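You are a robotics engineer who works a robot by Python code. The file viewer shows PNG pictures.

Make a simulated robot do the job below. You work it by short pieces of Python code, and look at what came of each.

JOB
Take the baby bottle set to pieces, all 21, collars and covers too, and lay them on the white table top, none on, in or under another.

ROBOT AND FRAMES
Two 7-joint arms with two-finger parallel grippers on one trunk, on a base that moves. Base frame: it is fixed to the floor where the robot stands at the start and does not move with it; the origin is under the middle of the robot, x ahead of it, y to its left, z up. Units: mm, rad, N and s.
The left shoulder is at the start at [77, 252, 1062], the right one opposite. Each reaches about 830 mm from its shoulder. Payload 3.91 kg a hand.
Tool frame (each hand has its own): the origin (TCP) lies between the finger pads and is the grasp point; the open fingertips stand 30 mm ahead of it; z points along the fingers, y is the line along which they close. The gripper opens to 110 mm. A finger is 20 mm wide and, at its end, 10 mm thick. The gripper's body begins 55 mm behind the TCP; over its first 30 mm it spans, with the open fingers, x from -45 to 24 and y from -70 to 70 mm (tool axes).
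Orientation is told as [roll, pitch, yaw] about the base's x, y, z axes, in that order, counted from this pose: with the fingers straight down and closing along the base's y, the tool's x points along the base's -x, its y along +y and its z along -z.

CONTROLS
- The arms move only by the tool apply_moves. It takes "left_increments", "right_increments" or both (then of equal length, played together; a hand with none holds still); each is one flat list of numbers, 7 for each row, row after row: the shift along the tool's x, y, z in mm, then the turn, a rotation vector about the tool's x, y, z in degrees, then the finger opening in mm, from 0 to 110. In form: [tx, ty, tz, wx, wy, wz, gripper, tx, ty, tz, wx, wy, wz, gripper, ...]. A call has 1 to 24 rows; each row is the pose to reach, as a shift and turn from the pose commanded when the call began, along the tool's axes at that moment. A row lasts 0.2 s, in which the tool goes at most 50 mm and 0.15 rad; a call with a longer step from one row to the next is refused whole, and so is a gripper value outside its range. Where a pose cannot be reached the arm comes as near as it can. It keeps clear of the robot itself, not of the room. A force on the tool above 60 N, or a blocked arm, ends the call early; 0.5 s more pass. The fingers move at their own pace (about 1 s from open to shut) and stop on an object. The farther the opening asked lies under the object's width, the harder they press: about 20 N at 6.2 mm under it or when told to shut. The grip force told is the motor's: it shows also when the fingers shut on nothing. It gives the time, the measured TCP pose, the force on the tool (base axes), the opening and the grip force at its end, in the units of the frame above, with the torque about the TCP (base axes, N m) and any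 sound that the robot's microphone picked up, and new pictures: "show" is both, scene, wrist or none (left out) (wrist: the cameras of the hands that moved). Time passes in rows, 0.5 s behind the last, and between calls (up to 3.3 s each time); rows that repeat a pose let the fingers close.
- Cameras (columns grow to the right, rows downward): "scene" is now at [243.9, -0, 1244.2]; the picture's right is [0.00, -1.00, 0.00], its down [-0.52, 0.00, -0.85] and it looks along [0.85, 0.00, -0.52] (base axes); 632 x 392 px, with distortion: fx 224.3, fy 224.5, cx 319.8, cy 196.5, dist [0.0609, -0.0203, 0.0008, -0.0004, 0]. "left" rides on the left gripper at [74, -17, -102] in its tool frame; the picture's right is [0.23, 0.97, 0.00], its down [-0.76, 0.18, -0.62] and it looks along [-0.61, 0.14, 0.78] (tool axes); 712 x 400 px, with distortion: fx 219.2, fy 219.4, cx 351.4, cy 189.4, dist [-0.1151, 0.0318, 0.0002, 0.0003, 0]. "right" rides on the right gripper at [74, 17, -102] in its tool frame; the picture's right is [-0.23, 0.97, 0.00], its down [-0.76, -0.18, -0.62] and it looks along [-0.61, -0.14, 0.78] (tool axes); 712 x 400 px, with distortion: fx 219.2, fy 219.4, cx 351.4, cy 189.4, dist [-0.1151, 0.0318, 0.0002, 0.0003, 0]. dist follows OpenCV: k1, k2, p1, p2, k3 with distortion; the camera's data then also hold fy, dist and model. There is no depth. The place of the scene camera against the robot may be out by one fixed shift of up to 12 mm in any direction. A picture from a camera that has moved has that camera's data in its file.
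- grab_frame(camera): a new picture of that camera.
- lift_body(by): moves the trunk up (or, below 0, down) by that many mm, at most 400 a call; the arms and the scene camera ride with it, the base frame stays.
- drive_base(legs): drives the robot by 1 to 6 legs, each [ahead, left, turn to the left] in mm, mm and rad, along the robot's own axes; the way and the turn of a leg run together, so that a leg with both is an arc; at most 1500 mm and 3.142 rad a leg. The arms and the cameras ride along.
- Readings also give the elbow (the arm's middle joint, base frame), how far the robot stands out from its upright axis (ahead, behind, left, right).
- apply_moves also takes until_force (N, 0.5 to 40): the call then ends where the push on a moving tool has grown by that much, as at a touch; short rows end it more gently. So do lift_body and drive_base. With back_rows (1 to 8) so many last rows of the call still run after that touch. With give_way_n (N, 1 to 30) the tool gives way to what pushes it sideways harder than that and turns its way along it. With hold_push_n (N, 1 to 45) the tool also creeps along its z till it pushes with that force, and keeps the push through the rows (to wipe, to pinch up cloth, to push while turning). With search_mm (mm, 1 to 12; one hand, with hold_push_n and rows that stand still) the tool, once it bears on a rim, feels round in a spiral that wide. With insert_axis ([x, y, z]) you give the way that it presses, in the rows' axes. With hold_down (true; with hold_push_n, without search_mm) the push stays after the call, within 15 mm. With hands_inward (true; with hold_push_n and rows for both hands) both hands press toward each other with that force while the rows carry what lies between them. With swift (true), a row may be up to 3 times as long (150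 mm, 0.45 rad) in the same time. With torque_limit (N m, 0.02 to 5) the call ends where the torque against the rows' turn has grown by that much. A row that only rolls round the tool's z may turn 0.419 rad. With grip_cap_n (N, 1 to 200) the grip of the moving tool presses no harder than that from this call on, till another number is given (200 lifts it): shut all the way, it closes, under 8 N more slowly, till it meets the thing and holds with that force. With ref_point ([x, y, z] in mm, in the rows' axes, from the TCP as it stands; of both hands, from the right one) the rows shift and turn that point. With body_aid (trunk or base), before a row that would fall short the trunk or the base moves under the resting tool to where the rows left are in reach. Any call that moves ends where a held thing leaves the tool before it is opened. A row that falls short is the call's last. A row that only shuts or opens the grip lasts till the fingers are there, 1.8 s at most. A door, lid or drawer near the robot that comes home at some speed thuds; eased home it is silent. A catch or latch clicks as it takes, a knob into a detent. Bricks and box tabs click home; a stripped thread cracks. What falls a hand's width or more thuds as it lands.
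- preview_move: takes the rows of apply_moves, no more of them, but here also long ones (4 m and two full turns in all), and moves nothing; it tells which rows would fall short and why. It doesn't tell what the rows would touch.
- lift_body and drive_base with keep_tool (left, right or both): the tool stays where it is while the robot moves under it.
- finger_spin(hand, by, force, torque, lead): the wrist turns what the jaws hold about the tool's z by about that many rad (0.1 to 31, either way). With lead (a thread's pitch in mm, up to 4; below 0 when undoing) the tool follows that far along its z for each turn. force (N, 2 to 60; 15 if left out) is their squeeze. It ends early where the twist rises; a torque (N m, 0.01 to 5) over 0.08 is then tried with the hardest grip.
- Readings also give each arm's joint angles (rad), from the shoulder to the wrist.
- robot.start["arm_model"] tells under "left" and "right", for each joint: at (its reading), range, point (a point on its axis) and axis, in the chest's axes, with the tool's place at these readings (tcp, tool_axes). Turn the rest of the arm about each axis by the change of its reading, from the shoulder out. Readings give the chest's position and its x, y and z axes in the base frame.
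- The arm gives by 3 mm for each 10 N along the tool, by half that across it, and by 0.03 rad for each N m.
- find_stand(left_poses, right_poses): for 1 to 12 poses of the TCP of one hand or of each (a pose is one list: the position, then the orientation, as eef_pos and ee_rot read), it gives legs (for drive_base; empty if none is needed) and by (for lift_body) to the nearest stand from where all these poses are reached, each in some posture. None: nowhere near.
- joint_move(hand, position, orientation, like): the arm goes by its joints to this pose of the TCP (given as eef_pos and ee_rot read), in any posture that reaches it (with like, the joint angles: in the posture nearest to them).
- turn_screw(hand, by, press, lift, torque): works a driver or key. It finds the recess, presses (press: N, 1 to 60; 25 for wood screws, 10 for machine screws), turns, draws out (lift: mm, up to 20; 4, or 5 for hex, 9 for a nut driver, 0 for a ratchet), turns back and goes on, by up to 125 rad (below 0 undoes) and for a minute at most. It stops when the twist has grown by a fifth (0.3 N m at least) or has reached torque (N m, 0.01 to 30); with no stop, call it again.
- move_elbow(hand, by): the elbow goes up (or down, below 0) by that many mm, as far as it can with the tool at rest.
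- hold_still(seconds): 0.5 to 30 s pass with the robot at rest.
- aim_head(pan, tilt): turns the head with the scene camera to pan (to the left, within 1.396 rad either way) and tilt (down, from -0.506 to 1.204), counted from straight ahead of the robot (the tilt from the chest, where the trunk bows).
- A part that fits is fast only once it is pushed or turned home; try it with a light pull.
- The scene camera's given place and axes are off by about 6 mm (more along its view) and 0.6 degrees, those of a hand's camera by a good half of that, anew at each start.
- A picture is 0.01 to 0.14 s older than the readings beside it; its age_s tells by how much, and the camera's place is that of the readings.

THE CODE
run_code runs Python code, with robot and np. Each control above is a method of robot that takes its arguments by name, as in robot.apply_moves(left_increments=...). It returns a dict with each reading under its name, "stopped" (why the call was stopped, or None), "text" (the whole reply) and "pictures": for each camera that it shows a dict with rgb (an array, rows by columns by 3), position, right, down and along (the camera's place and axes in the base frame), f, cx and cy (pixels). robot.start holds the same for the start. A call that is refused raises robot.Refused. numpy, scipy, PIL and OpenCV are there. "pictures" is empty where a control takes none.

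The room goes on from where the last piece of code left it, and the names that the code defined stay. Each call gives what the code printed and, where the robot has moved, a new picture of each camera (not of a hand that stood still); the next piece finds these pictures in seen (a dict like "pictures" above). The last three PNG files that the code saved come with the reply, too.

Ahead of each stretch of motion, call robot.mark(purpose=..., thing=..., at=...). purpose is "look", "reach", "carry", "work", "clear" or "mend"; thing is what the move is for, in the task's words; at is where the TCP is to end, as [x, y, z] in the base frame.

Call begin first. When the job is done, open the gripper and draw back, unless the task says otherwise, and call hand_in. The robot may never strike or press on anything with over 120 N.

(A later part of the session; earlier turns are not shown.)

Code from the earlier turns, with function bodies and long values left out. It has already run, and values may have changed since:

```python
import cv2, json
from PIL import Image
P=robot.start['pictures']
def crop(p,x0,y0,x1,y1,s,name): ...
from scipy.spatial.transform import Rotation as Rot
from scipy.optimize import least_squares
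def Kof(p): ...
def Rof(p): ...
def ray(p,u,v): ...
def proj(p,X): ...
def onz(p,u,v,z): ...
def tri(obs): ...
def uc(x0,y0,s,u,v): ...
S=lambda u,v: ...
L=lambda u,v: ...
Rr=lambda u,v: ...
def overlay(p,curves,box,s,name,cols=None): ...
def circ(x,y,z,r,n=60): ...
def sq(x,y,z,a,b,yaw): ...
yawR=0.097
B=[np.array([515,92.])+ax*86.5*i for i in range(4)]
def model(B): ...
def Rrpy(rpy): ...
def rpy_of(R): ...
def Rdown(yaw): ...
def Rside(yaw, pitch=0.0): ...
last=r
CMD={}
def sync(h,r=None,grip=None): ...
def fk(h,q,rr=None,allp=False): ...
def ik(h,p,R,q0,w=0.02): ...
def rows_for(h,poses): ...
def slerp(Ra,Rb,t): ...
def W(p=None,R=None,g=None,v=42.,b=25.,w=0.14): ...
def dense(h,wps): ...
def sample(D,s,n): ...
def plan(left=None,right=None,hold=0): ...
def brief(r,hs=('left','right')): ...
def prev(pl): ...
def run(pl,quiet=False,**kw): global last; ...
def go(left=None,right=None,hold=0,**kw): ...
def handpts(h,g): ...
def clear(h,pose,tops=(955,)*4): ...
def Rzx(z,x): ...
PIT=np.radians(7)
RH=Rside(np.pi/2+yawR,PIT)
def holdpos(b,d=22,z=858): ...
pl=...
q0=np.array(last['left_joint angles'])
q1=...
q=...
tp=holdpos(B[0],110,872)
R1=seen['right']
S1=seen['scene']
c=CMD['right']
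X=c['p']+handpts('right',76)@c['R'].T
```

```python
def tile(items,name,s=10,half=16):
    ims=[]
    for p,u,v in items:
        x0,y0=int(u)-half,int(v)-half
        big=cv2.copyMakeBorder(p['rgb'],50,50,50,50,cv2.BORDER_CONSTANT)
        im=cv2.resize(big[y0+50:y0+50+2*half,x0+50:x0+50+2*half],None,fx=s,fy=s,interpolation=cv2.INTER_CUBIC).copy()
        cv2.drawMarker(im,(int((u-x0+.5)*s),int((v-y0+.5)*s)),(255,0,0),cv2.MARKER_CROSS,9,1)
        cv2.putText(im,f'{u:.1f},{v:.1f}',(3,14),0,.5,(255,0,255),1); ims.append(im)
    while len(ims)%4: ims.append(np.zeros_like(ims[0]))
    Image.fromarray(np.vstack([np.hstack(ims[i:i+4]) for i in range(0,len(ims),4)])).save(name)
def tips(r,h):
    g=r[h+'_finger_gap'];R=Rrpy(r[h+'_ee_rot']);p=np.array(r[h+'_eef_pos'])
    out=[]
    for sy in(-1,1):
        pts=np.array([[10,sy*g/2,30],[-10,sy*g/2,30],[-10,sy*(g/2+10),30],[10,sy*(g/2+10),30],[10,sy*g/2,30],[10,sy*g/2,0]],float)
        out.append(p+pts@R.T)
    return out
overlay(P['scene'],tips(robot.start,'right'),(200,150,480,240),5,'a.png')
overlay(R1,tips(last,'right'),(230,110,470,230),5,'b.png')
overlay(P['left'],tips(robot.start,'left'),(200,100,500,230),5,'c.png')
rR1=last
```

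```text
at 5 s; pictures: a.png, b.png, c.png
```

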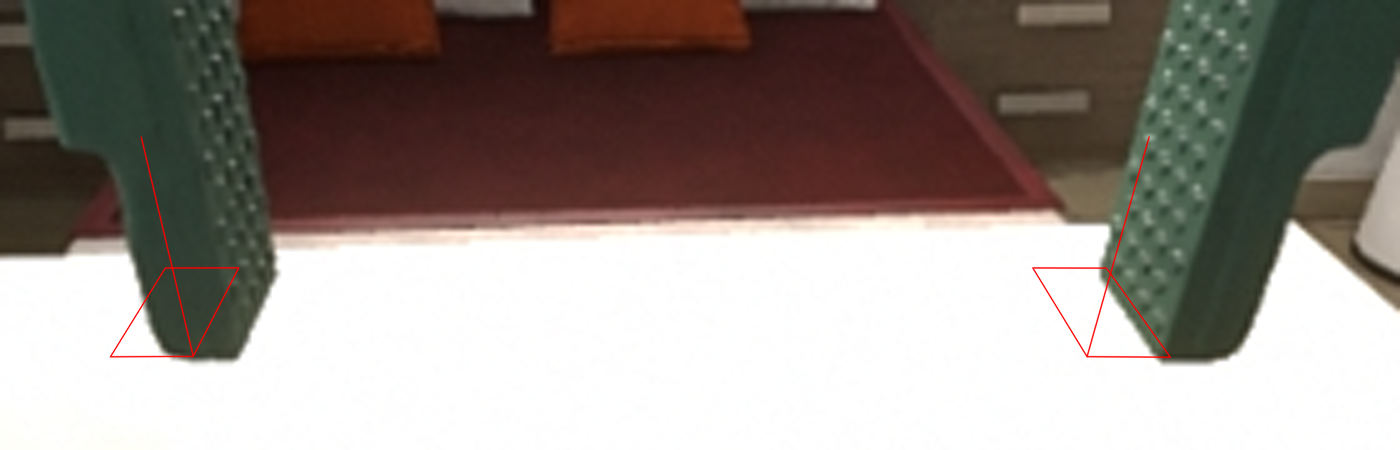

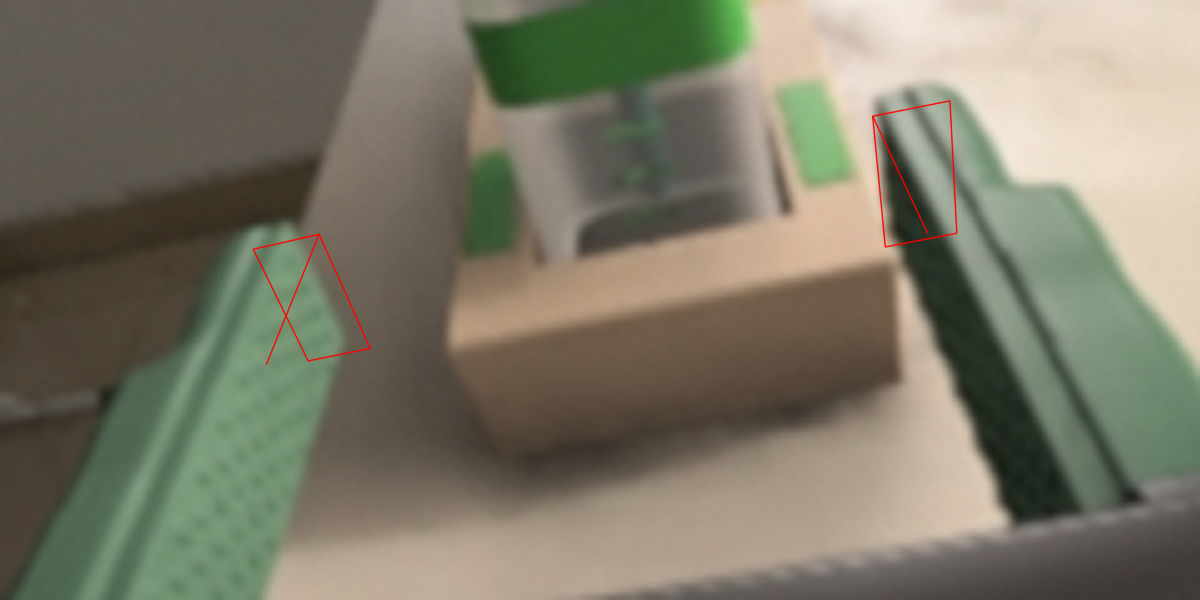

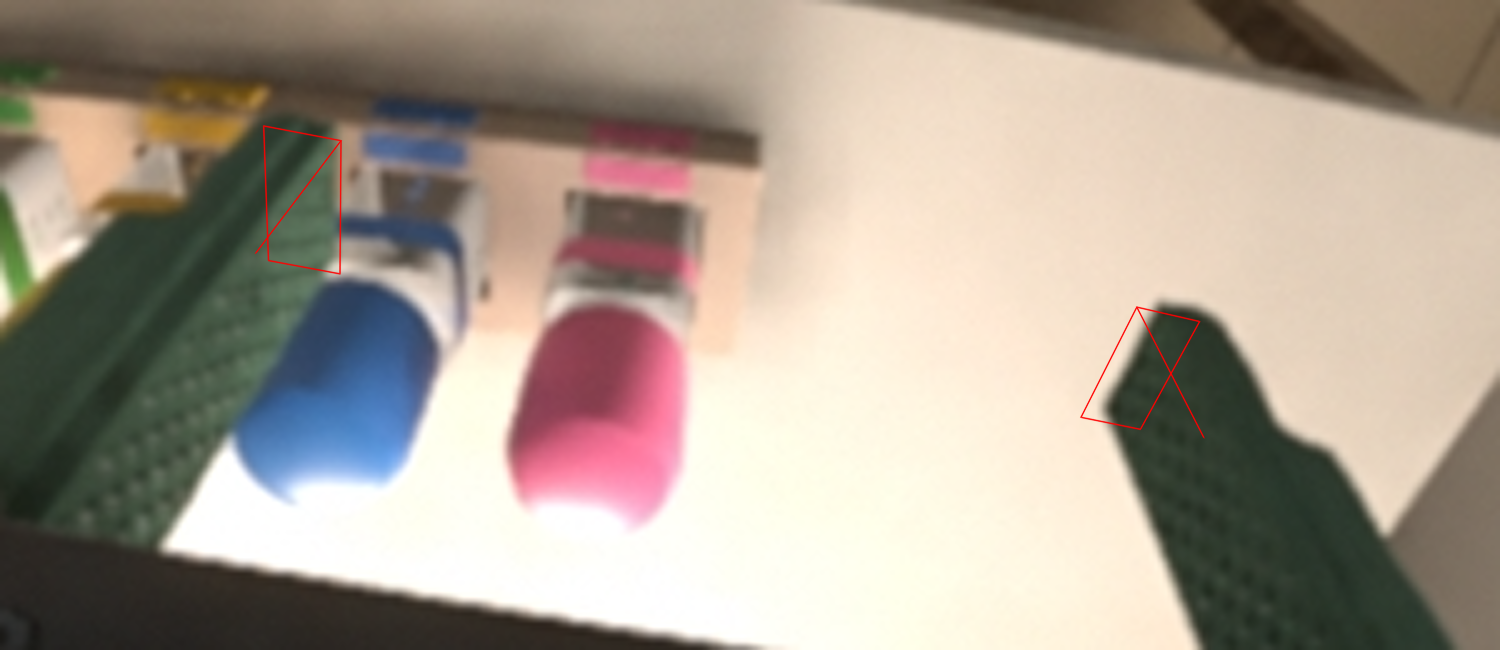

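```python
tile([(R1,497,12),(P['right'],613,201),(P['scene'],101,205),(S1,120,184),
      (S1,307,310),(S1,307,318),(S1,307,273),(S1,111,323),
      (S1,120,331),(P['right'],265,161),(P['right'],432,124),(P['right'],158,154),
      (P['left'],526,133),(P['left'],38,236),(S1,476,182),(P['scene'],460,194)],'a.png',s=9)
```

```text
at 5 s; pictures: a.png
```

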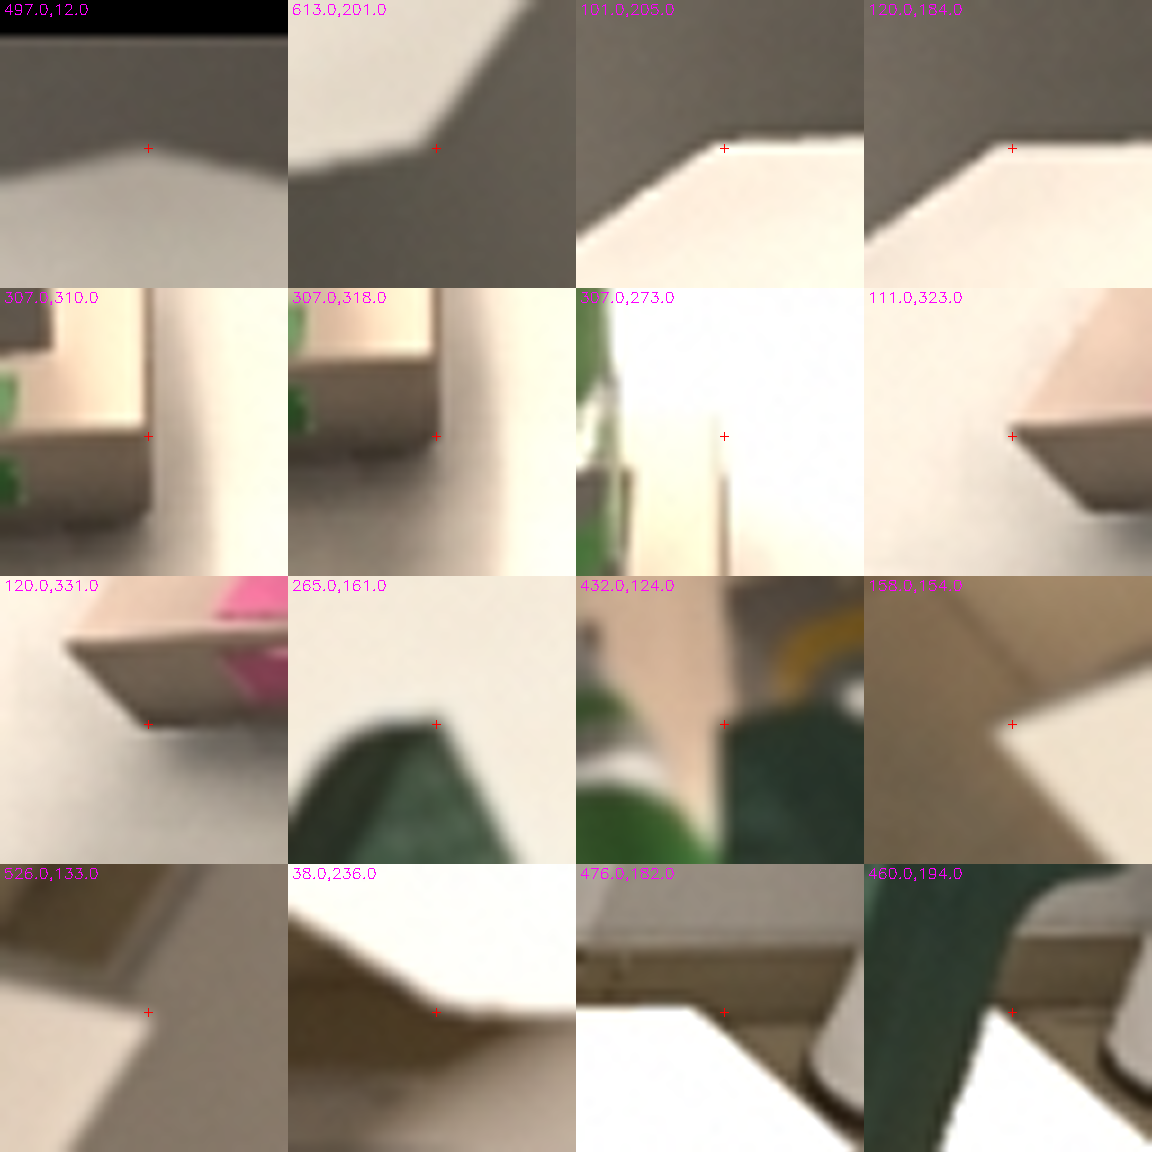

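```python
def corr(p,d):
    Rc=Rof(p); U,_,Vt=np.linalg.svd(Rc); Rc=U@Vt; q=dict(p)
    q['position']=np.array(p['position'])+Rc.T@d[:3]
    Rn=Rot.from_rotvec(np.radians(d[3:])).as_matrix()@Rc
    q['right'],q['down'],q['along']=Rn; return q
st=robot.start
def rackpt(x,name):
    cx,cy,yw,Lh,Wh,zt,zb=x[18:25]; n=np.array([np.cos(yw),np.sin(yw)]);a=np.array([-n[1],n[0]])
    return np.r_[np.array([cx,cy])+n*Wh*(-1 if name[0]=='F' else 1)+a*Lh*(1 if name[1]=='L' else -1),zt if name[2]=='t' else zb]
def fing(x,r,h,sy,sx):
    e,dz,hw=x[25:28]; return np.array(r[h+'_eef_pos'])+Rrpy(r[h+'_ee_rot'])@np.array([sx*hw,sy*(r[h+'_finger_gap']/2+e),30+dz])
def tabpt(x,i): return np.r_[x[28+2*i:30+2*i],x[24]]
OBS=[]
def ob(cam,p,uv,f,w=1.): OBS.append((cam,p,np.array(uv,float),f,w))
rk=lambda n:(lambda x:rackpt(x,n)); fg=lambda r,h,sy,sx:(lambda x:fing(x,r,h,sy,sx)); tb=lambda i:(lambda x:tabpt(x,i))
for n,uv in dict(FRt=(1190,507),FLt=(130,632),BRt=(1188,305),FRb=(1190,555),FLb=(180,680)).items(): ob('scene',P['scene'],uc(60,230,5,*uv),rk(n))
for n,uv in dict(FRt=(265,125),FLt=(1160,215),FRb=(310,100),FLb=(1160,187)).items(): ob('left',P['left'],uc(120,90,5,*uv),rk(n))
for n,uv in dict(FRt=(68,325),FLt=(877,85),BRt=(113,490),FRb=(62,300),FLb=(825,72)).items(): ob('right',P['right'],uc(370,50,5,*uv),rk(n))
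for n,uv in dict(FRt=(447,350),BRt=(895,262),FRb=(505,455),BRb=(900,380)).items(): ob('right',R1,uc(230,110,5,*uv),rk(n))
for n,uv in dict(FRt=(306.8,309),FRb=(307,318.5),FLt=(110.3,322.2),FLb=(119.5,331.2)).items(): ob('scene',S1,uv,rk(n))
for (sy,sx),uv in {(1,1):(237,358),(1,-1):(277,272),(-1,1):(1160,360),(-1,-1):(1100,272)}.items(): ob('scene',P['scene'],uc(200,150,5,*uv),fg(st,'right',sy,sx),.6)
for (sy,sx),uv in {(-1,1):(292,222),(-1,-1):(346,340),(1,1):(876,100),(1,-1):(890,238)}.items(): ob('right',R1,uc(230,110,5,*uv),fg(rR1,'right',sy,sx))
for (sy,sx),uv in {(-1,1):(334,122),(-1,-1):(334,258),(1,1):(1160,302),(1,-1):(1104,410)}.items(): ob('left',P['left'],uc(200,100,5,*uv),fg(st,'left',sy,sx))
ob('right',P['right'],(265.5,160),fg(st,'right',-1,1)); ob('right',P['right'],(431.6,123.5),fg(st,'right',1,1))
for (sy,sx),uv in {(1,1):(125,315),(1,-1):(127,347),(-1,1):(137,497)}.items(): ob('scene',S1,uc(300,190,5,*uv),fg(rR1,'right',sy,sx))
ob('right',R1,(497,11.6),tb(0));ob('right',P['right'],(611.5,200.5),tb(0));ob('scene',P['scene'],(100,204.3),tb(0));ob('scene',S1,(118.3,183.5),tb(0))
ob('scene',S1,(472.5,181.5),tb(1));ob('left',P['left'],(38,236),tb(1),.4)
CI={'scene':0,'left':6,'right':12}
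x0=np.r_[np.zeros(18),502,222,.097,176,45,812,782,1.5,0,10,920,760,990,-540]
def resid(x):
    out=[]
    for cam,p,uv,f,w in OBS: out+=list(w*(proj(corr(p,x[CI[cam]:CI[cam]+6]),f(x))[0]-uv)/0.6)
    out+=list(x[0:3]/7)+list(x[3:6]/.5)+list(x[6:9]/2.5)+list(x[9:12]/.3)+list(x[12:15]/2.5)+list(x[15:18]/.3)+[(x[25]-1.5)/2,x[26]/1,(x[27]-10)/.5]
    return np.array(out)
sol=least_squares(resid,x0,loss='soft_l1'); X=sol.x
sd=np.sqrt(np.diag(np.linalg.inv(sol.jac.T@sol.jac)))
print('scene',X[:6],'\nleft',X[6:12],'\nright',X[12:18],'\nrack',X[18:25],X[20],'\nfing',X[25:28],'\ntab',X[28:]);print('sd',sd)
print((resid(X)[:2*len(OBS)]*.6).reshape(-1,2).T)
def cal(p,cam): return corr(p,X[CI[cam]:CI[cam]+6])
```

```text
scene [-7.58  0.01 -0.27 -0.38 -0.15  0.23] 
left [-2.    0.95  0.33  0.33 -0.21  0.15] 
right [ 0.57  0.56 -0.4   0.44 -0.41 -0.16] 
rack [504.17 224.36   0.1  174.11  44.2  816.17 783.83] 0.10177627314268393 
fing [ 1.97 -0.68  9.96] 
tab [ 954.16  803.04 1044.63 -550.08]
sd [0.6  0.99 1.29 0.14 0.13 0.12 0.48 0.79 1.22 0.19 0.14 0.15 0.45 0.71 1.49 0.14 0.13 0.15 0.5  0.86 0.   0.47 0.46 0.7  0.85 0.45 0.8  0.2  3.16
 4.61 6.36 4.77]
[[-0.24  0.17 -0.36  0.47 -0.35 -0.07  0.06  1.01  0.02  0.34  0.49  0.06 -0.21  0.17  0.37 -0.36 -1.65 -0.03 -0.04  0.18  0.85  0.34 -0.29 -0.2
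   0.29 -0.07  0.06 -0.23 -0.22 -0.65 -0.02 -0.22  0.19 -0.19  0.82  1.2  -0.52  0.04  0.18 -0.01 -0.29 -0.59  0.16 -0.12 -0.19]
 [ 0.1   0.14 -1.68  0.27  0.1   0.38  0.61 -0.38 -0.46  0.23 -0.16  0.71  0.33 -0.17  0.21  0.21 -0.06  0.01  0.03 -0.29 -0.11 -0.04 -0.12 -0.31
   0.17  0.12  1.21  0.3   0.5  -0.93  0.25 -0.01 -0.33  0.03 -1.73 -0.94  0.91  0.9  -0.52 -0.06  0.02 -0.06 -0.07  0.08  0.23]]
at 5 s; pictures: none, as the robot has not moved
```

```python
yawR=X[20]; ax=np.array([-np.sin(yawR),np.cos(yawR)]); nr=np.array([np.cos(yawR),np.sin(yawR)]); RC=X[18:20].copy(); ZT=784.
B=[RC+ax*86*(i-1.5) for i in range(4)]; print(B)
def model(B):
    cs=[]
    for b in B: cs+= [circ(*b,955,27),circ(*b,904,27.5),sq(*b,816,26,26,yawR),sq(*b,886,25,25,yawR)]
    return cs+[sq(*RC,816,44,174,yawR),sq(*RC,784,44,174,yawR)]
R1c=cal(R1,'right')
overlay(R1c,model(B)[:4]+model(B)[-2:],(260,0,460,215),5,'a.png')
overlay(cal(P['scene'],'scene'),model(B),(60,230,320,380),5,'b.png')
overlay(cal(P['left'],'left'),model(B),(120,90,380,230),5,'c.png')
def onplane(p,u,v,p0,n):
    o,d=ray(p,u,v); return o+d*((np.array(p0)-o)@n)/(d@n)
for nm,uv,off in [('cover bottom',(410,390),27.5),('shoulder',(430,465),25),('band top',(450,552),25),('band bot',(470,640),25),('tube end',(510,745),0),('tube L',(440,500),0),('tube R',(470,495),0)]:
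    print(nm,onplane(R1c,*uc(260,0,5,*uv),np.r_[B[0]-off*ax,0],np.r_[ax,0]))
```

```text
[array([517.28,  96.03]), array([508.54, 181.59]), array([499.8 , 267.14]), array([491.07, 352.7 ])]
cover bottom [520.95  68.76 900.03]
shoulder [520.64  71.24 886.69]
band top [520.3   71.21 870.88]
band bot [519.9   71.17 853.11]
tube end [518.31  96.14 810.51]
tube L [516.41  95.94 870.  ]
tube R [522.19  96.53 869.58]
at 5 s; pictures: a.png, b.png, c.png
```

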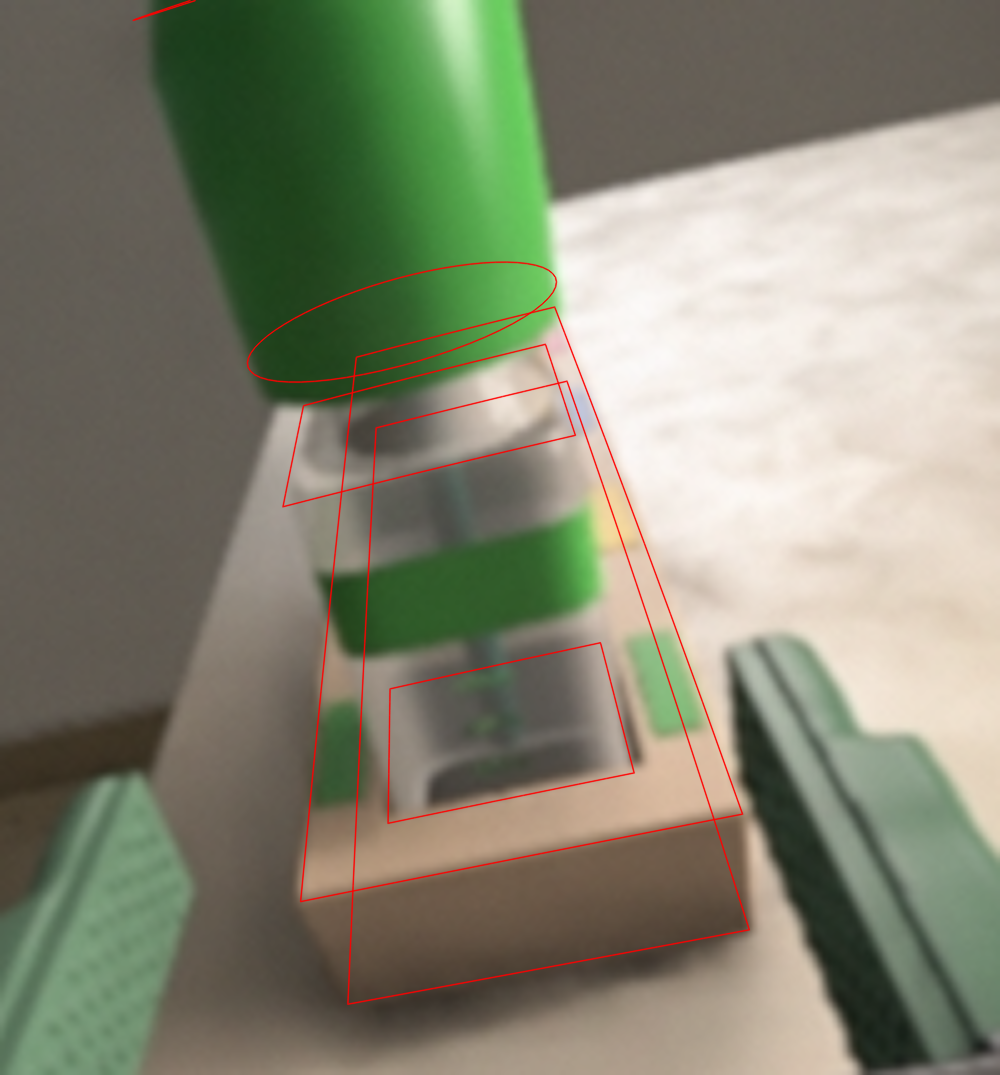

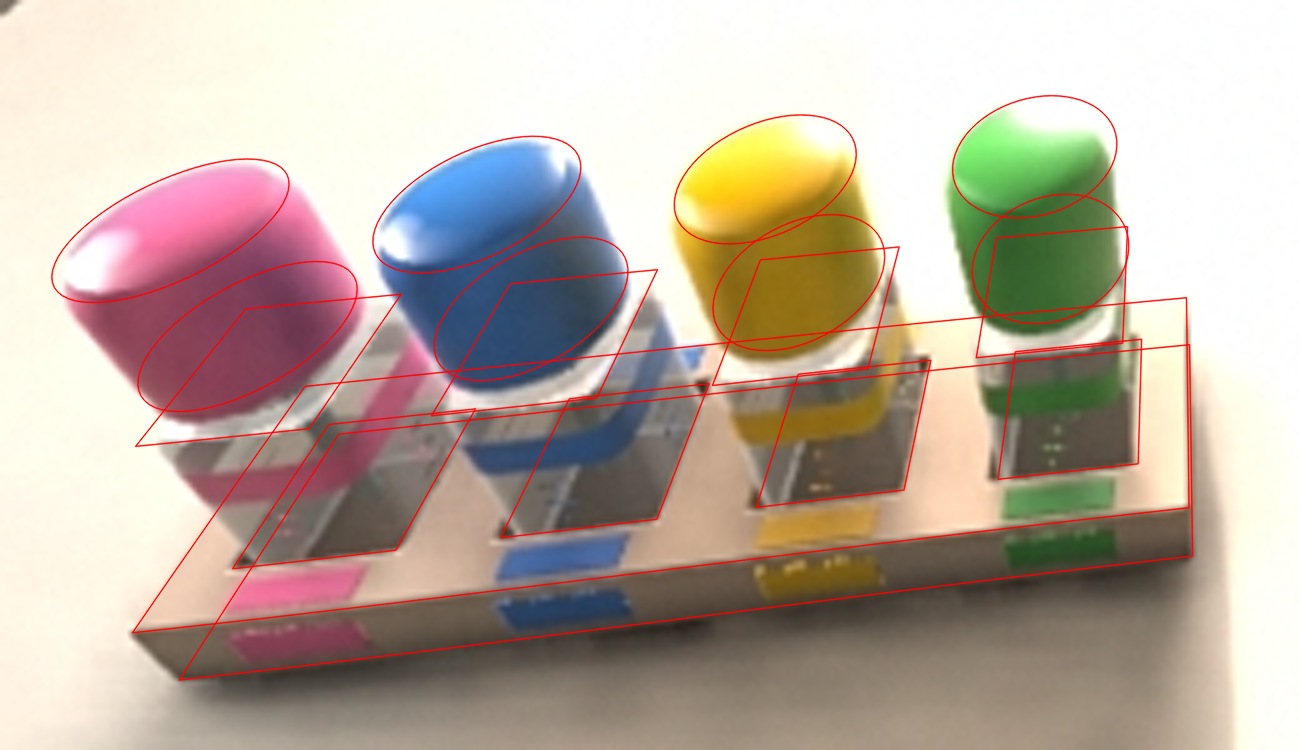

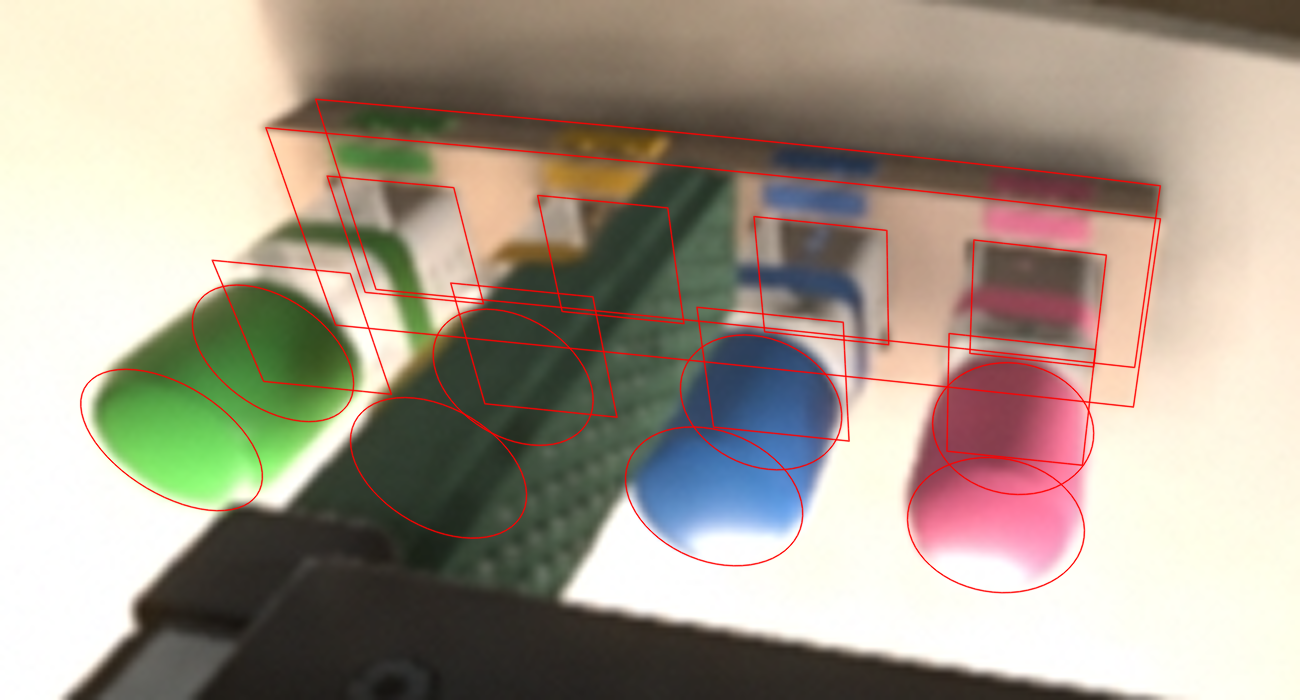

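```python
B=[RC+[0.5,0]+ax*85*(i-1.5) for i in range(4)]
q0=np.array(last['left_joint angles'])
tp=np.r_[B[0]+[-5,10],1085]
q1,e=ik('left',tp,Rdown(yawR),np.array([2.55,0.4,-1.55,1.55,1.95,-1.8,1.3])); print(q1,e)
cl=[clear('left',(*fk('left',q0*(1-t)+q1*t),110),tops=(958,)*4)[0] for t in np.linspace(0,1,21)]; print(cl)
if min(cl)>30:
    robot.mark(purpose="reach",thing="green cover",at=list(map(float,tp)))
    r=robot.joint_move(hand='left',position=list(map(float,tp)),orientation=[0,0,float(yawR)],like=list(map(float,q1))); last=r
    brief(r); sync('left')
```

```text
[ 2.56  0.43 -1.53  1.51  1.95 -1.8   1.24] 1.626462557201273e-06
[166, 160, 153, 145, 134, 122, 109, 96, 85, 64, 38, 17, 8, 16, 20, 29, 40, 52, 65, 80, 97]
at 5 s; pictures: none, as the robot has not moved
```

```python
for tp in ([512,107,1120],[480,150,1110],[450,200,1100],[430,200,1080],[450,250,1100],[470,180,1120]):
  for like in ([2.6,0.5,-1.6,1.6,2.0,-1.8,1.3],[2.8,0.6,-1.9,1.6,2.15,-1.7,1.2]):
    q1,e=ik('left',np.array(tp,float),Rdown(yawR),np.array(like))
    cl=[clear('left',(*fk('left',q0*(1-t)+q1*t),110),tops=(958,)*4)[0] for t in np.linspace(0,1,21)]
    print(tp,q1,round(e,2),min(cl),fk('left',q1,allp=True)[2][3])
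```

```text
[512, 107, 1120] [ 2.64  0.4  -1.56  1.44  2.02 -1.84  1.2 ] 0.0 22 [ 353.93  355.38 1217.2 ]
[512, 107, 1120] [ 2.81  0.39 -1.81  1.44  2.18 -1.69  1.11] 0.0 23 [ 330.38  350.67 1255.91]
[480, 150, 1110] [ 2.65  0.57 -1.55  1.65  2.04 -1.83  1.25] 0.0 38 [ 334.11  406.36 1208.99]
[480, 150, 1110] [ 2.84  0.55 -1.82  1.65  2.17 -1.67  1.15] 0.0 41 [ 307.89  401.62 1251.54]
[450, 200, 1100] [ 2.66  0.74 -1.54  1.82  2.05 -1.84  1.25] 0.0 56 [ 305.39  455.9  1195.71]
[450, 200, 1100] [ 2.88  0.73 -1.83  1.82  2.16 -1.68  1.16] 0.0 55 [ 278.57  451.54 1238.79]
[430, 200, 1080] [ 2.64  0.79 -1.54  1.93  2.05 -1.8   1.31] 0.0 63 [ 299.23  467.32 1188.02]
[430, 200, 1080] [ 2.88  0.77 -1.84  1.93  2.15 -1.64  1.22] 0.0 64 [ 272.58  462.83 1232.33]
[450, 250, 1100] [ 2.66  0.86 -1.54  1.83  2.03 -1.88  1.15] 0.0 60 [ 282.36  486.15 1183.13]
[450, 250, 1100] [ 2.89  0.84 -1.85  1.83  2.12 -1.74  1.07] 0.0 54 [ 257.71  482.17 1223.59]
[470, 180, 1120] [ 2.67  0.65 -1.54  1.69  2.05 -1.86  1.22] 0.0 48 [ 319.41  429.44 1208.07]
[470, 180, 1120] [ 2.87  0.63 -1.82  1.69  2.18 -1.71  1.13] 0.0 47 [ 292.32  425.17 1249.93]
at 5 s; pictures: none, as the robot has not moved
```

```python
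tp=[475.,160.,1105.]
q1,e=ik('left',np.array(tp),Rdown(yawR),np.array([2.62,0.57,-1.53,1.65,2.03,-1.83,1.25]))
robot.mark(purpose="reach",thing="green cover",at=[float(B[0][0]),float(B[0][1]),1005.])
r=robot.joint_move(hand='left',position=tp,orientation=[0,0,float(yawR)],like=list(map(float,q1))); last=r
brief(r,['left']); sync('left')
r=go(left=[W(np.r_[B[0]+[-5,8],1055],Rdown(yawR),82,b=40),W(np.r_[B[0],1005],Rdown(yawR),74)])
```

```text
left p [476.7, 160.0, 1104.8] rot [0.001, 0.0, 0.103] F [-0.6, 0.1, -0.6] M [-0.02, -0.02, -0.01] gap 109.9 gf 0.1 q [2.585, 0.604, -1.461, 1.684, 2.0, -1.876, 1.274]
t 11.4 stopped None [] chest [61.5, -0.0, 1072.6]
left p [515.2, 96.2, 1003.6] rot [0.004, -0.004, 0.103] F [-0.2, 0.0, -1.0] M [0.01, -0.01, -0.01] gap 73.9 gf 0.0 q [2.414, 0.449, -1.557, 1.634, 1.829, -1.691, 1.306]
t 12.9 stopped None ["left joints allow a turn about the tool's z of: [4.189, -1.745]"] chest [59.9, -0.0, 1073.4]
at 13 s; pictures: scene, left
```

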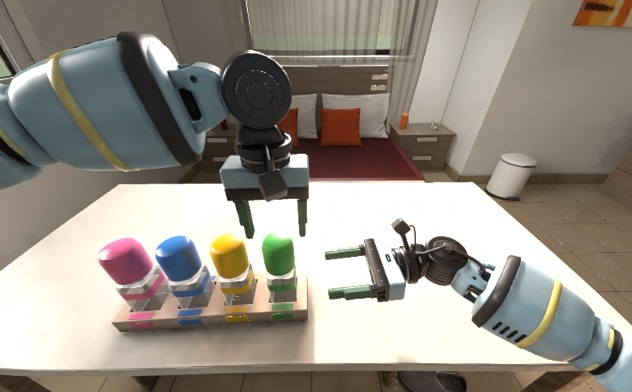

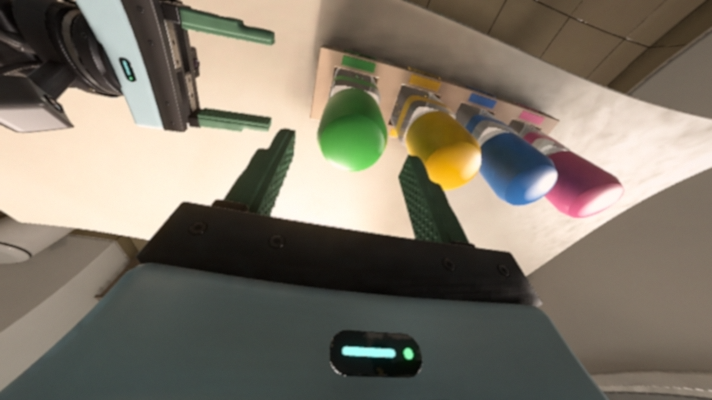

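```python
CMD['left']['p']+=np.array([-1.7,0,0.2]); rL1=last; L1=seen['left']
def model(B):
    cs=[]
    for b in B: cs+= [circ(*b,948,27.5),circ(*b,900,27.5)]
    return cs+[sq(*RC,816,44,174,yawR),sq(*RC,784,44,174,yawR)]
overlay(cal(L1,'left'),model(B)+tips(last,'left')+tips(last,'right'),(220,10,500,220),5,'a.png')
overlay(cal(L1,'left'),model(B),(440,70,640,230),5,'b.png')
```

```text
at 13 s; pictures: a.png, b.png
```

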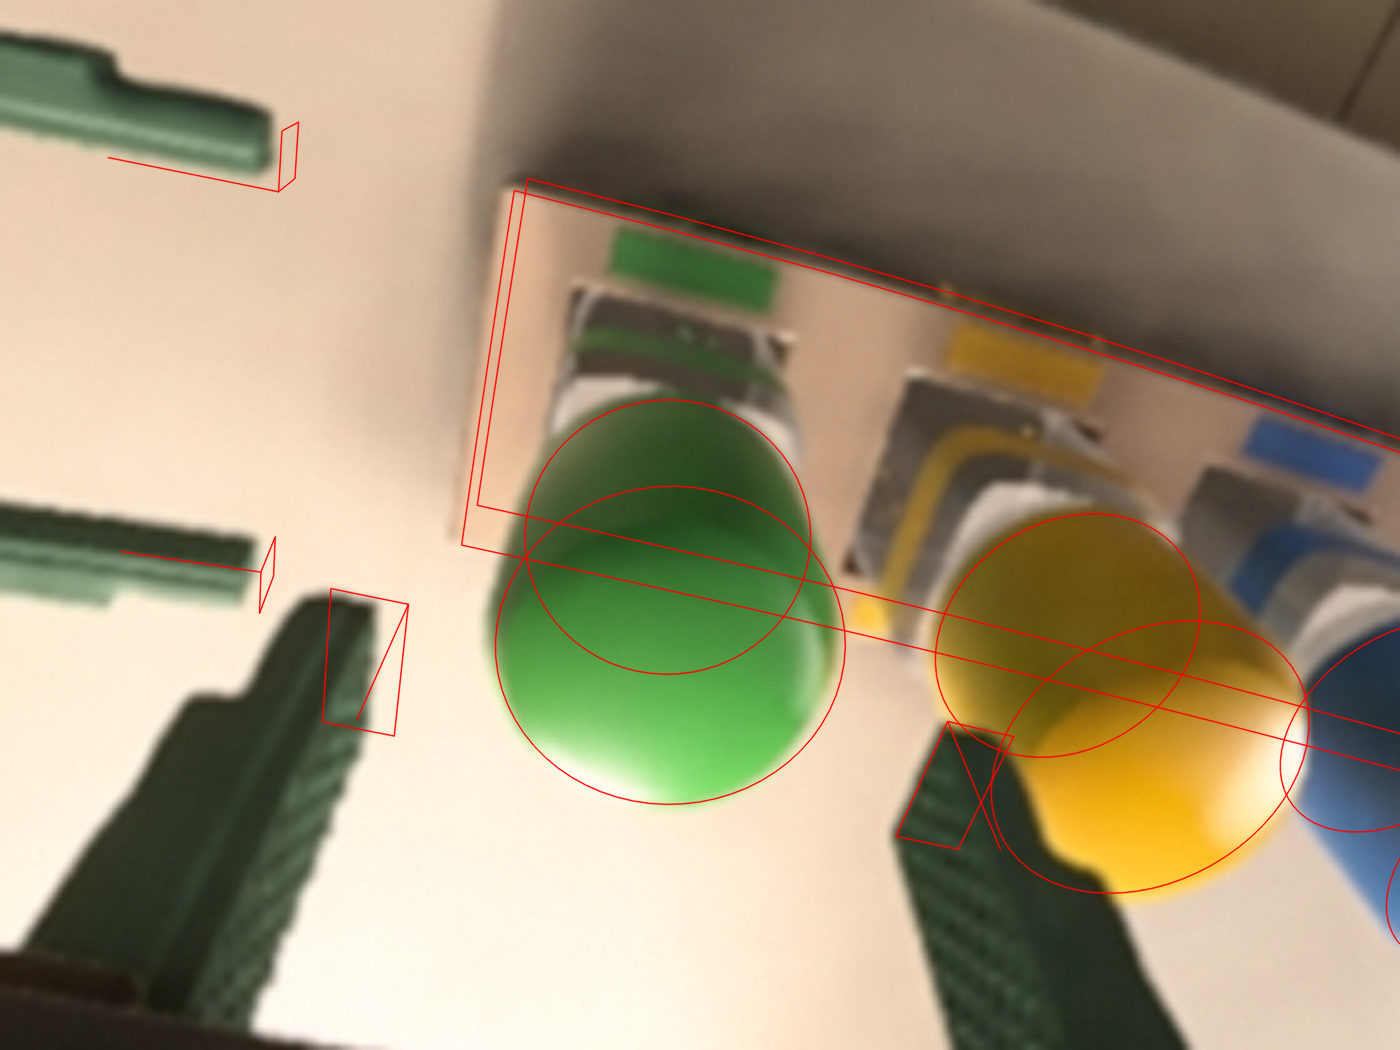

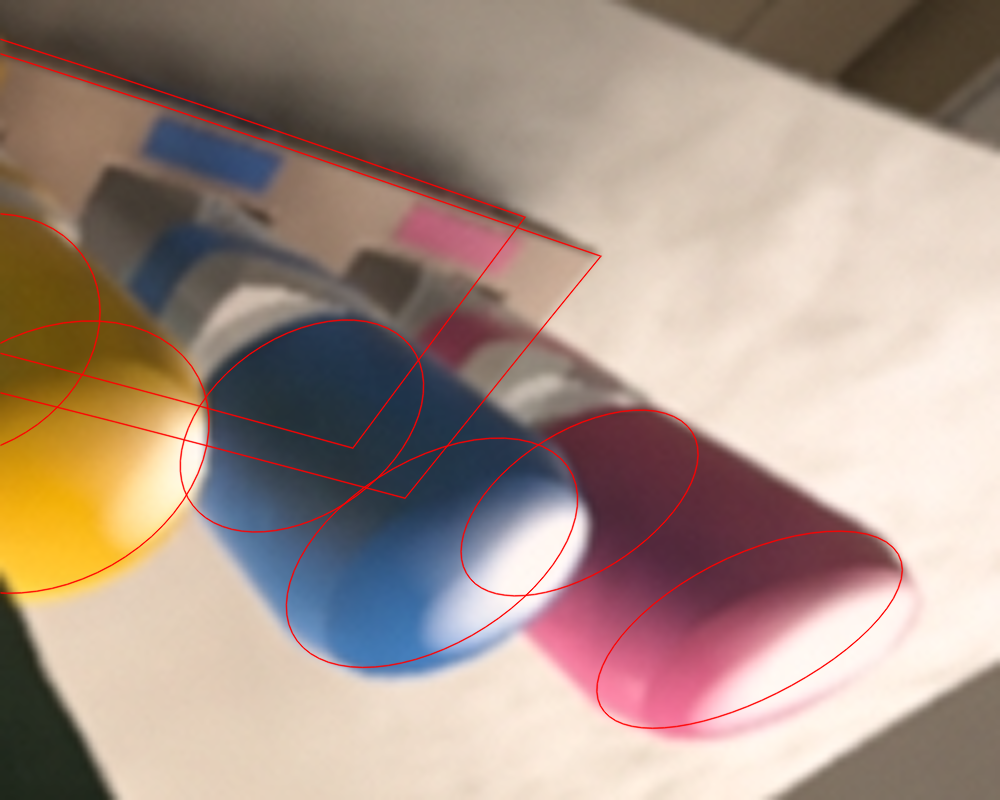

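```python
for (sy,sx),uv in {(-1,1):(376,602),(1,1):(945,720),(1,-1):(892,835)}.items(): ob('left',L1,uc(220,10,5,*uv),fg(rL1,'left',sy,sx),1.3)
for (sy,sx),uv in {(-1,1):(264,176),(1,1):(252,570),(1,-1):(258,540)}.items(): ob('left',L1,uc(220,10,5,*uv),fg(rL1,'right',sy,sx))
ob('left',L1,uc(220,10,5,505,188),rk('FRt'));ob('left',L1,uc(220,10,5,450,542),rk('BRt'));ob('left',L1,uc(440,70,5,600,256),rk('FLt'))
sol=least_squares(resid,X,loss='soft_l1'); X=sol.x
print('scene',X[:6],'\nleft',X[6:12],'\nright',X[12:18],'\nrack',X[18:25],X[20],'\nfing',X[25:28])
print((resid(X)[:2*len(OBS)]*.6).reshape(-1,2).T[:,-9:])
RC=X[18:20].copy(); B=[RC+[0.5,0]+ax*85*(i-1.5) for i in range(4)];print(B)
overlay(cal(L1,'left'),model(B),(280,40,640,230),4,'a.png')
overlay(cal(R1,'right'),model(B)[:2],(260,0,460,215),4,'b.png')
print(last['left_eef_pos'],last['right_eef_pos'],CMD['right']['p'])
```

```text
scene [-7.59 -0.66  0.06 -0.32 -0.19  0.16] 
left [-0.13  1.48  0.33  0.38 -0.09  0.1 ] 
right [ 0.53  0.96  0.3   0.37 -0.42 -0.24] 
rack [504.59 224.65   0.1  174.57  43.94 816.13 783.69] 0.0996776472129229 
fing [ 1.59 -1.25  9.88]
[[ 1.39  0.85  1.33 -0.12 -0.7   1.08  0.23  0.96 -0.21]
 [-0.11  0.87  0.63  0.3   0.91 -0.11 -0.11 -0.01 -0.22]]
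[array([518.04,  97.81]), array([509.41, 182.37]), array([500.77, 266.93]), array([492.13, 351.49])]
[515.2, 96.2, 1003.6] [525.0, -16.8, 870.5] [525.65 -17.48 872.  ]
at 13 s; pictures: a.png, b.png
```

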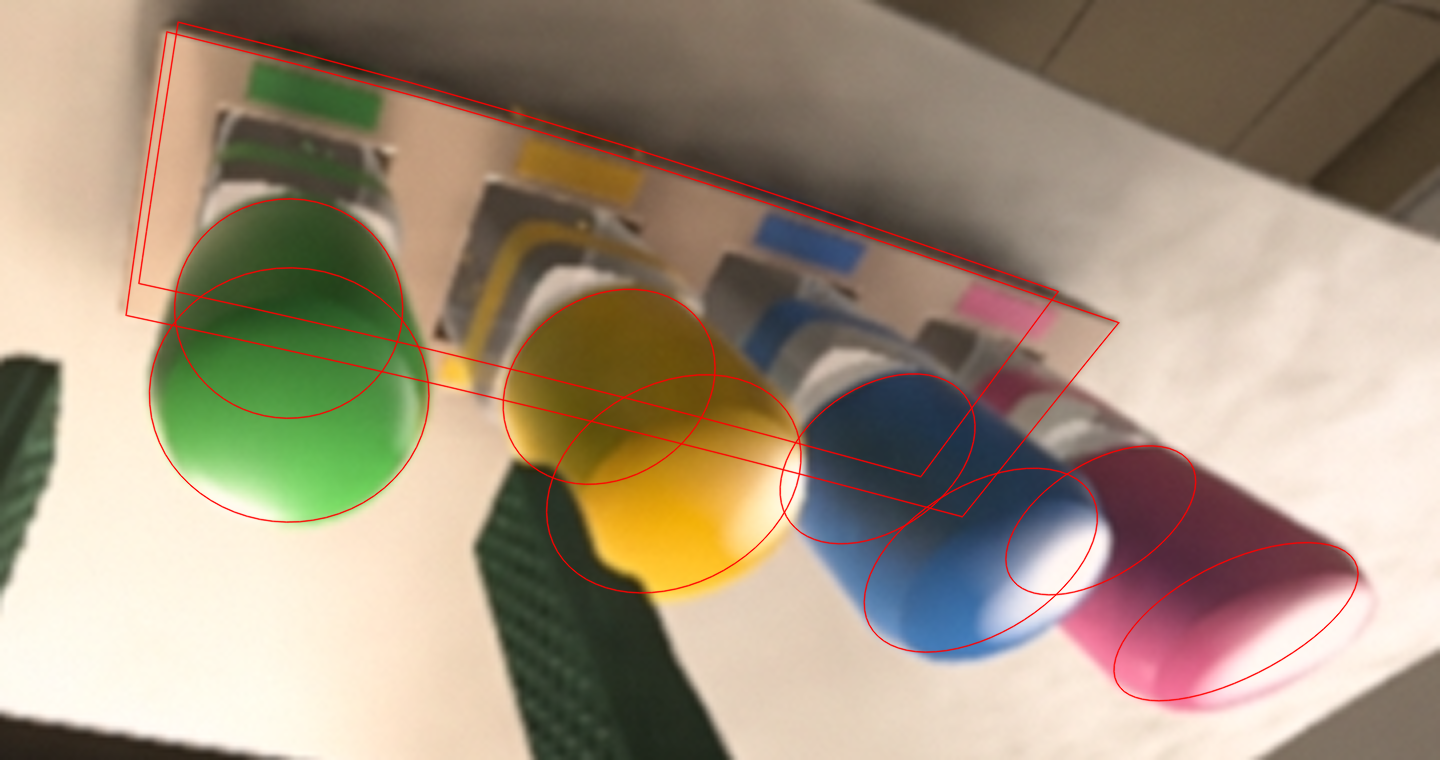

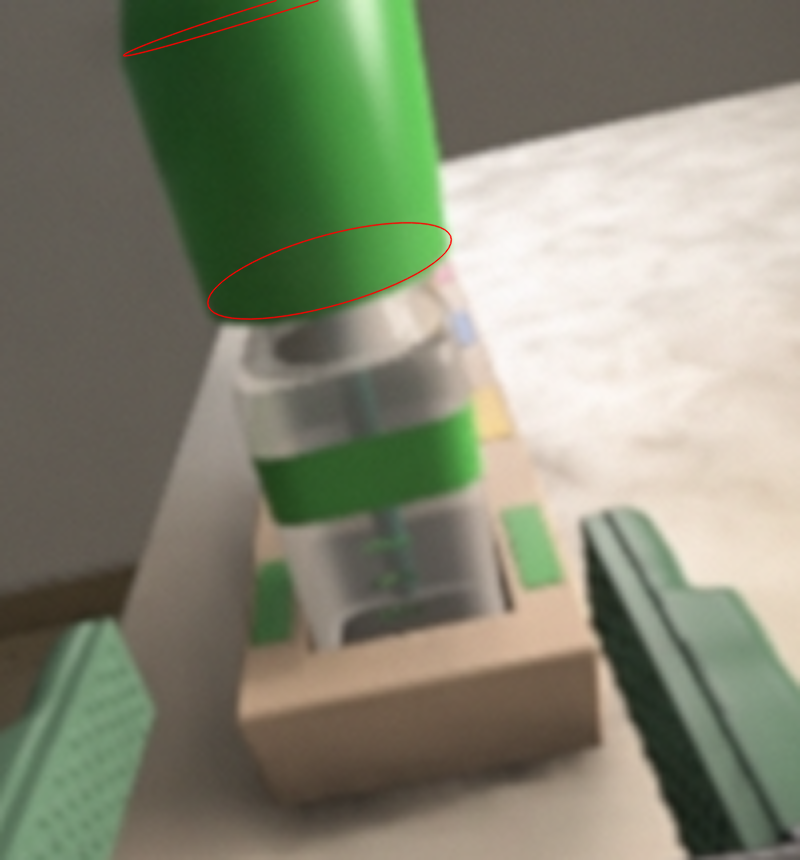

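```python
RH=Rside(np.pi/2+yawR,PIT); RD=Rdown(yawR)
def mark(p,t,at): robot.mark(purpose=p,thing=t,at=[round(float(a),1) for a in at])
def grip(h,g,**kw):
    hs=[h] if isinstance(h,str) else h; gs=[g] if np.isscalar(g) else g
    return run({a:[(CMD[a]['p'],CMD[a]['R'],b)] for a,b in zip(hs,gs)},**kw)
mark("reach","green bottle and its cover",np.r_[B[0],942])
r=go(left=[W(np.r_[B[0],985],RD,66,v=20,b=5),W(np.r_[B[0],942],v=20)],right=[W(holdpos(B[0],75,869),RH,70,v=25,b=10),W(holdpos(B[0],20,868),v=25)])
if not r['stopped'] and np.linalg.norm(r['left_force'])<4 and np.linalg.norm(r['right_force'])<4:
    r=grip(['left','right'],[0,0])
```

```text
left p [518.6, 97.9, 941.5] rot [-0.002, -0.005, 0.103] F [-0.4, 0.4, -0.1] M [0.01, -0.02, -0.02] gap 66.1 gf 0.1 q [2.323, 0.468, -1.62, 1.682, 1.742, -1.587, 1.316]
right p [518.6, 77.0, 866.7] rot [-0.013, 1.452, -1.485] F [0.2, 0.3, 0.1] M [0.01, -0.03, 0.02] gap 71.0 gf 0.0 q [1.539, 0.391, -1.223, 1.484, -0.778, 0.702, -1.368]
t 14.4 stopped None ["left joints allow a turn about the tool's z of: [4.189, -1.745]", "right joints allow a turn about the tool's z of: [5.585, -1.745]"] chest [60.5, 0.6, 1074.6]
left p [518.9, 98.0, 941.7] rot [-0.004, -0.007, 0.103] F [0.6, -0.4, 0.5] M [-0.02, -0.03, -0.03] gap 55.7 gf 19.7 q [2.323, 0.468, -1.62, 1.682, 1.74, -1.587, 1.316]
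right p [518.7, 76.5, 866.5] rot [-0.015, 1.45, -1.487] F [-0.8, 0.2, 0.1] M [-0.05, -0.03, -0.02] gap 51.2 gf 19.9 q [1.539, 0.391, -1.223, 1.484, -0.78, 0.702, -1.368]
t 15.4 stopped None ["left joints allow a turn about the tool's z of: [4.189, -1.745]", "right joints allow a turn about the tool's z of: [5.585, -1.745]"] chest [60.6, 0.6, 1074.5]
at 15 s; pictures: scene, right, left
```

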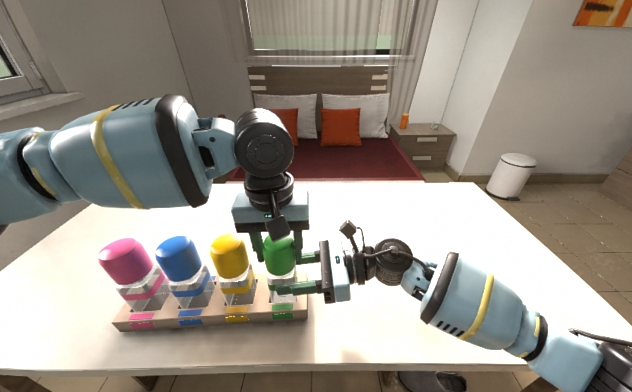

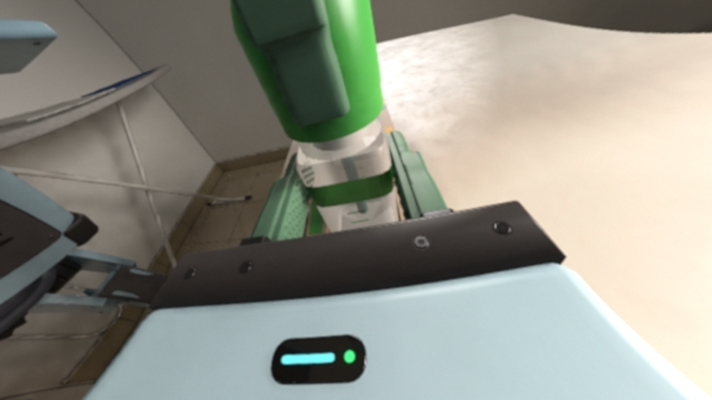

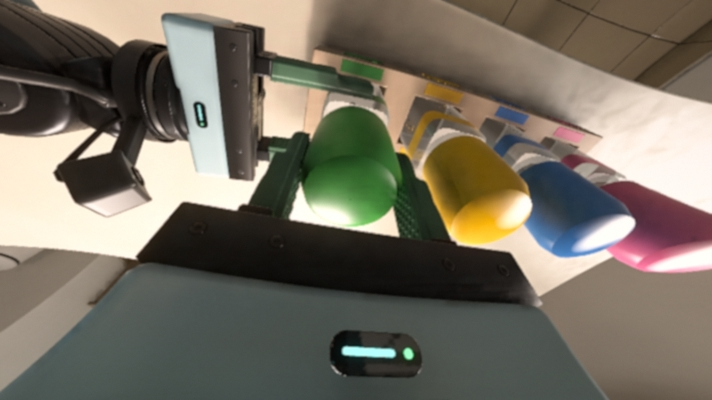

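```python
mark("work","green cover",np.r_[B[0],962])
r=go(left=[W(np.r_[B[0],962],v=4)]); brief(r,['right'])
```

```text
left p [518.3, 98.9, 962.1] rot [-0.002, -0.005, 0.103] F [0.4, 0.1, -0.6] M [0.02, -0.01, -0.03] gap 55.7 gf 20.4 q [2.349, 0.464, -1.593, 1.669, 1.768, -1.623, 1.309]
t 17.1 stopped None ["left joints allow a turn about the tool's z of: [4.189, -1.745]", 'heard: pop'] chest [60.6, 0.6, 1074.5]
right p [518.6, 76.6, 866.5] rot [-0.017, 1.45, -1.488] F [-0.7, 1.1, 0.2] M [-0.04, 0.02, 0.03] gap 51.2 gf 20.0 q [1.539, 0.391, -1.223, 1.484, -0.78, 0.702, -1.368]
t 17.1 stopped None ["left joints allow a turn about the tool's z of: [4.189, -1.745]", 'heard: pop'] chest [60.6, 0.6, 1074.5]
at 17 s; pictures: scene, left
```

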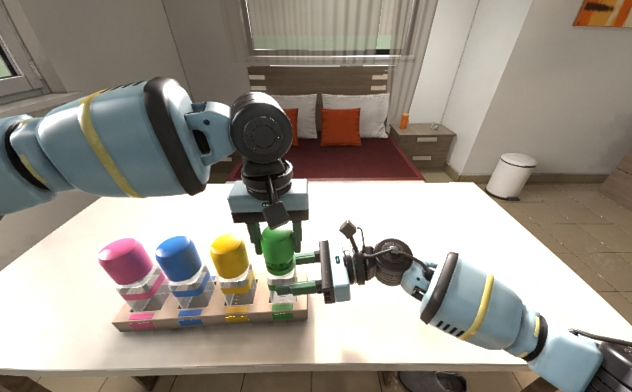

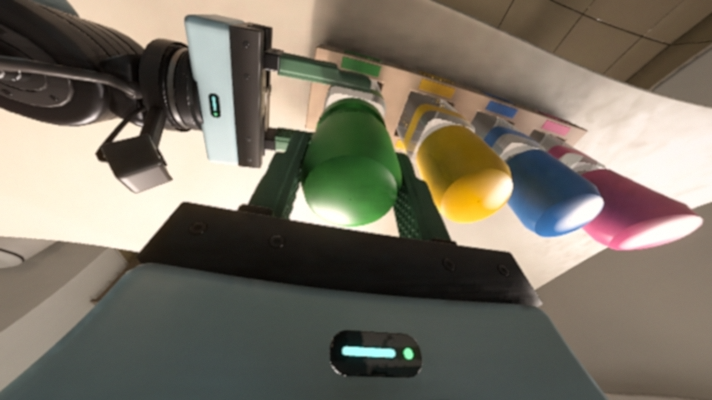

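```python
spotA=lambda k: B[0]+145*nr+78*k*ax
s=spotA(0)
mark("carry","green cover",np.r_[s,826])
r=go(left=[W(np.r_[B[0],1030],v=30,b=25),W(np.r_[s,1010],b=70),W(np.r_[s,833],v=36)])
r=go(left=[W(np.r_[s,820],v=3)],until_force=3)
R2=robot.grab_frame(camera='right')['pictures']['right']
crop(R2,230,0,450,220,5,'a.png')
```

```text
left p [662.1, 109.1, 833.2] rot [-0.002, -0.004, 0.103] F [-0.3, -1.5, -0.5] M [-0.03, 0.01, -0.03] gap 55.7 gf 20.1 q [2.122, 0.188, -1.691, 0.897, 1.637, -1.464, 0.808]
t 19.7 stopped None ["left joints allow a turn about the tool's z of: [3.665, -2.094]"] chest [59.9, 0.4, 1071.0]
left p [662.7, 111.6, 820.9] rot [-0.004, 0.001, 0.104] F [-0.3, -0.9, 0.4] M [0.02, -0.01, 0.02] gap 55.7 gf 20.1 q [2.101, 0.188, -1.693, 0.89, 1.627, -1.45, 0.803]
t 21.2 stopped None ["left joints allow a turn about the tool's z of: [3.665, -2.094]"] chest [60.0, 0.3, 1071.0]
at 21 s; pictures: scene, left, a.png
```

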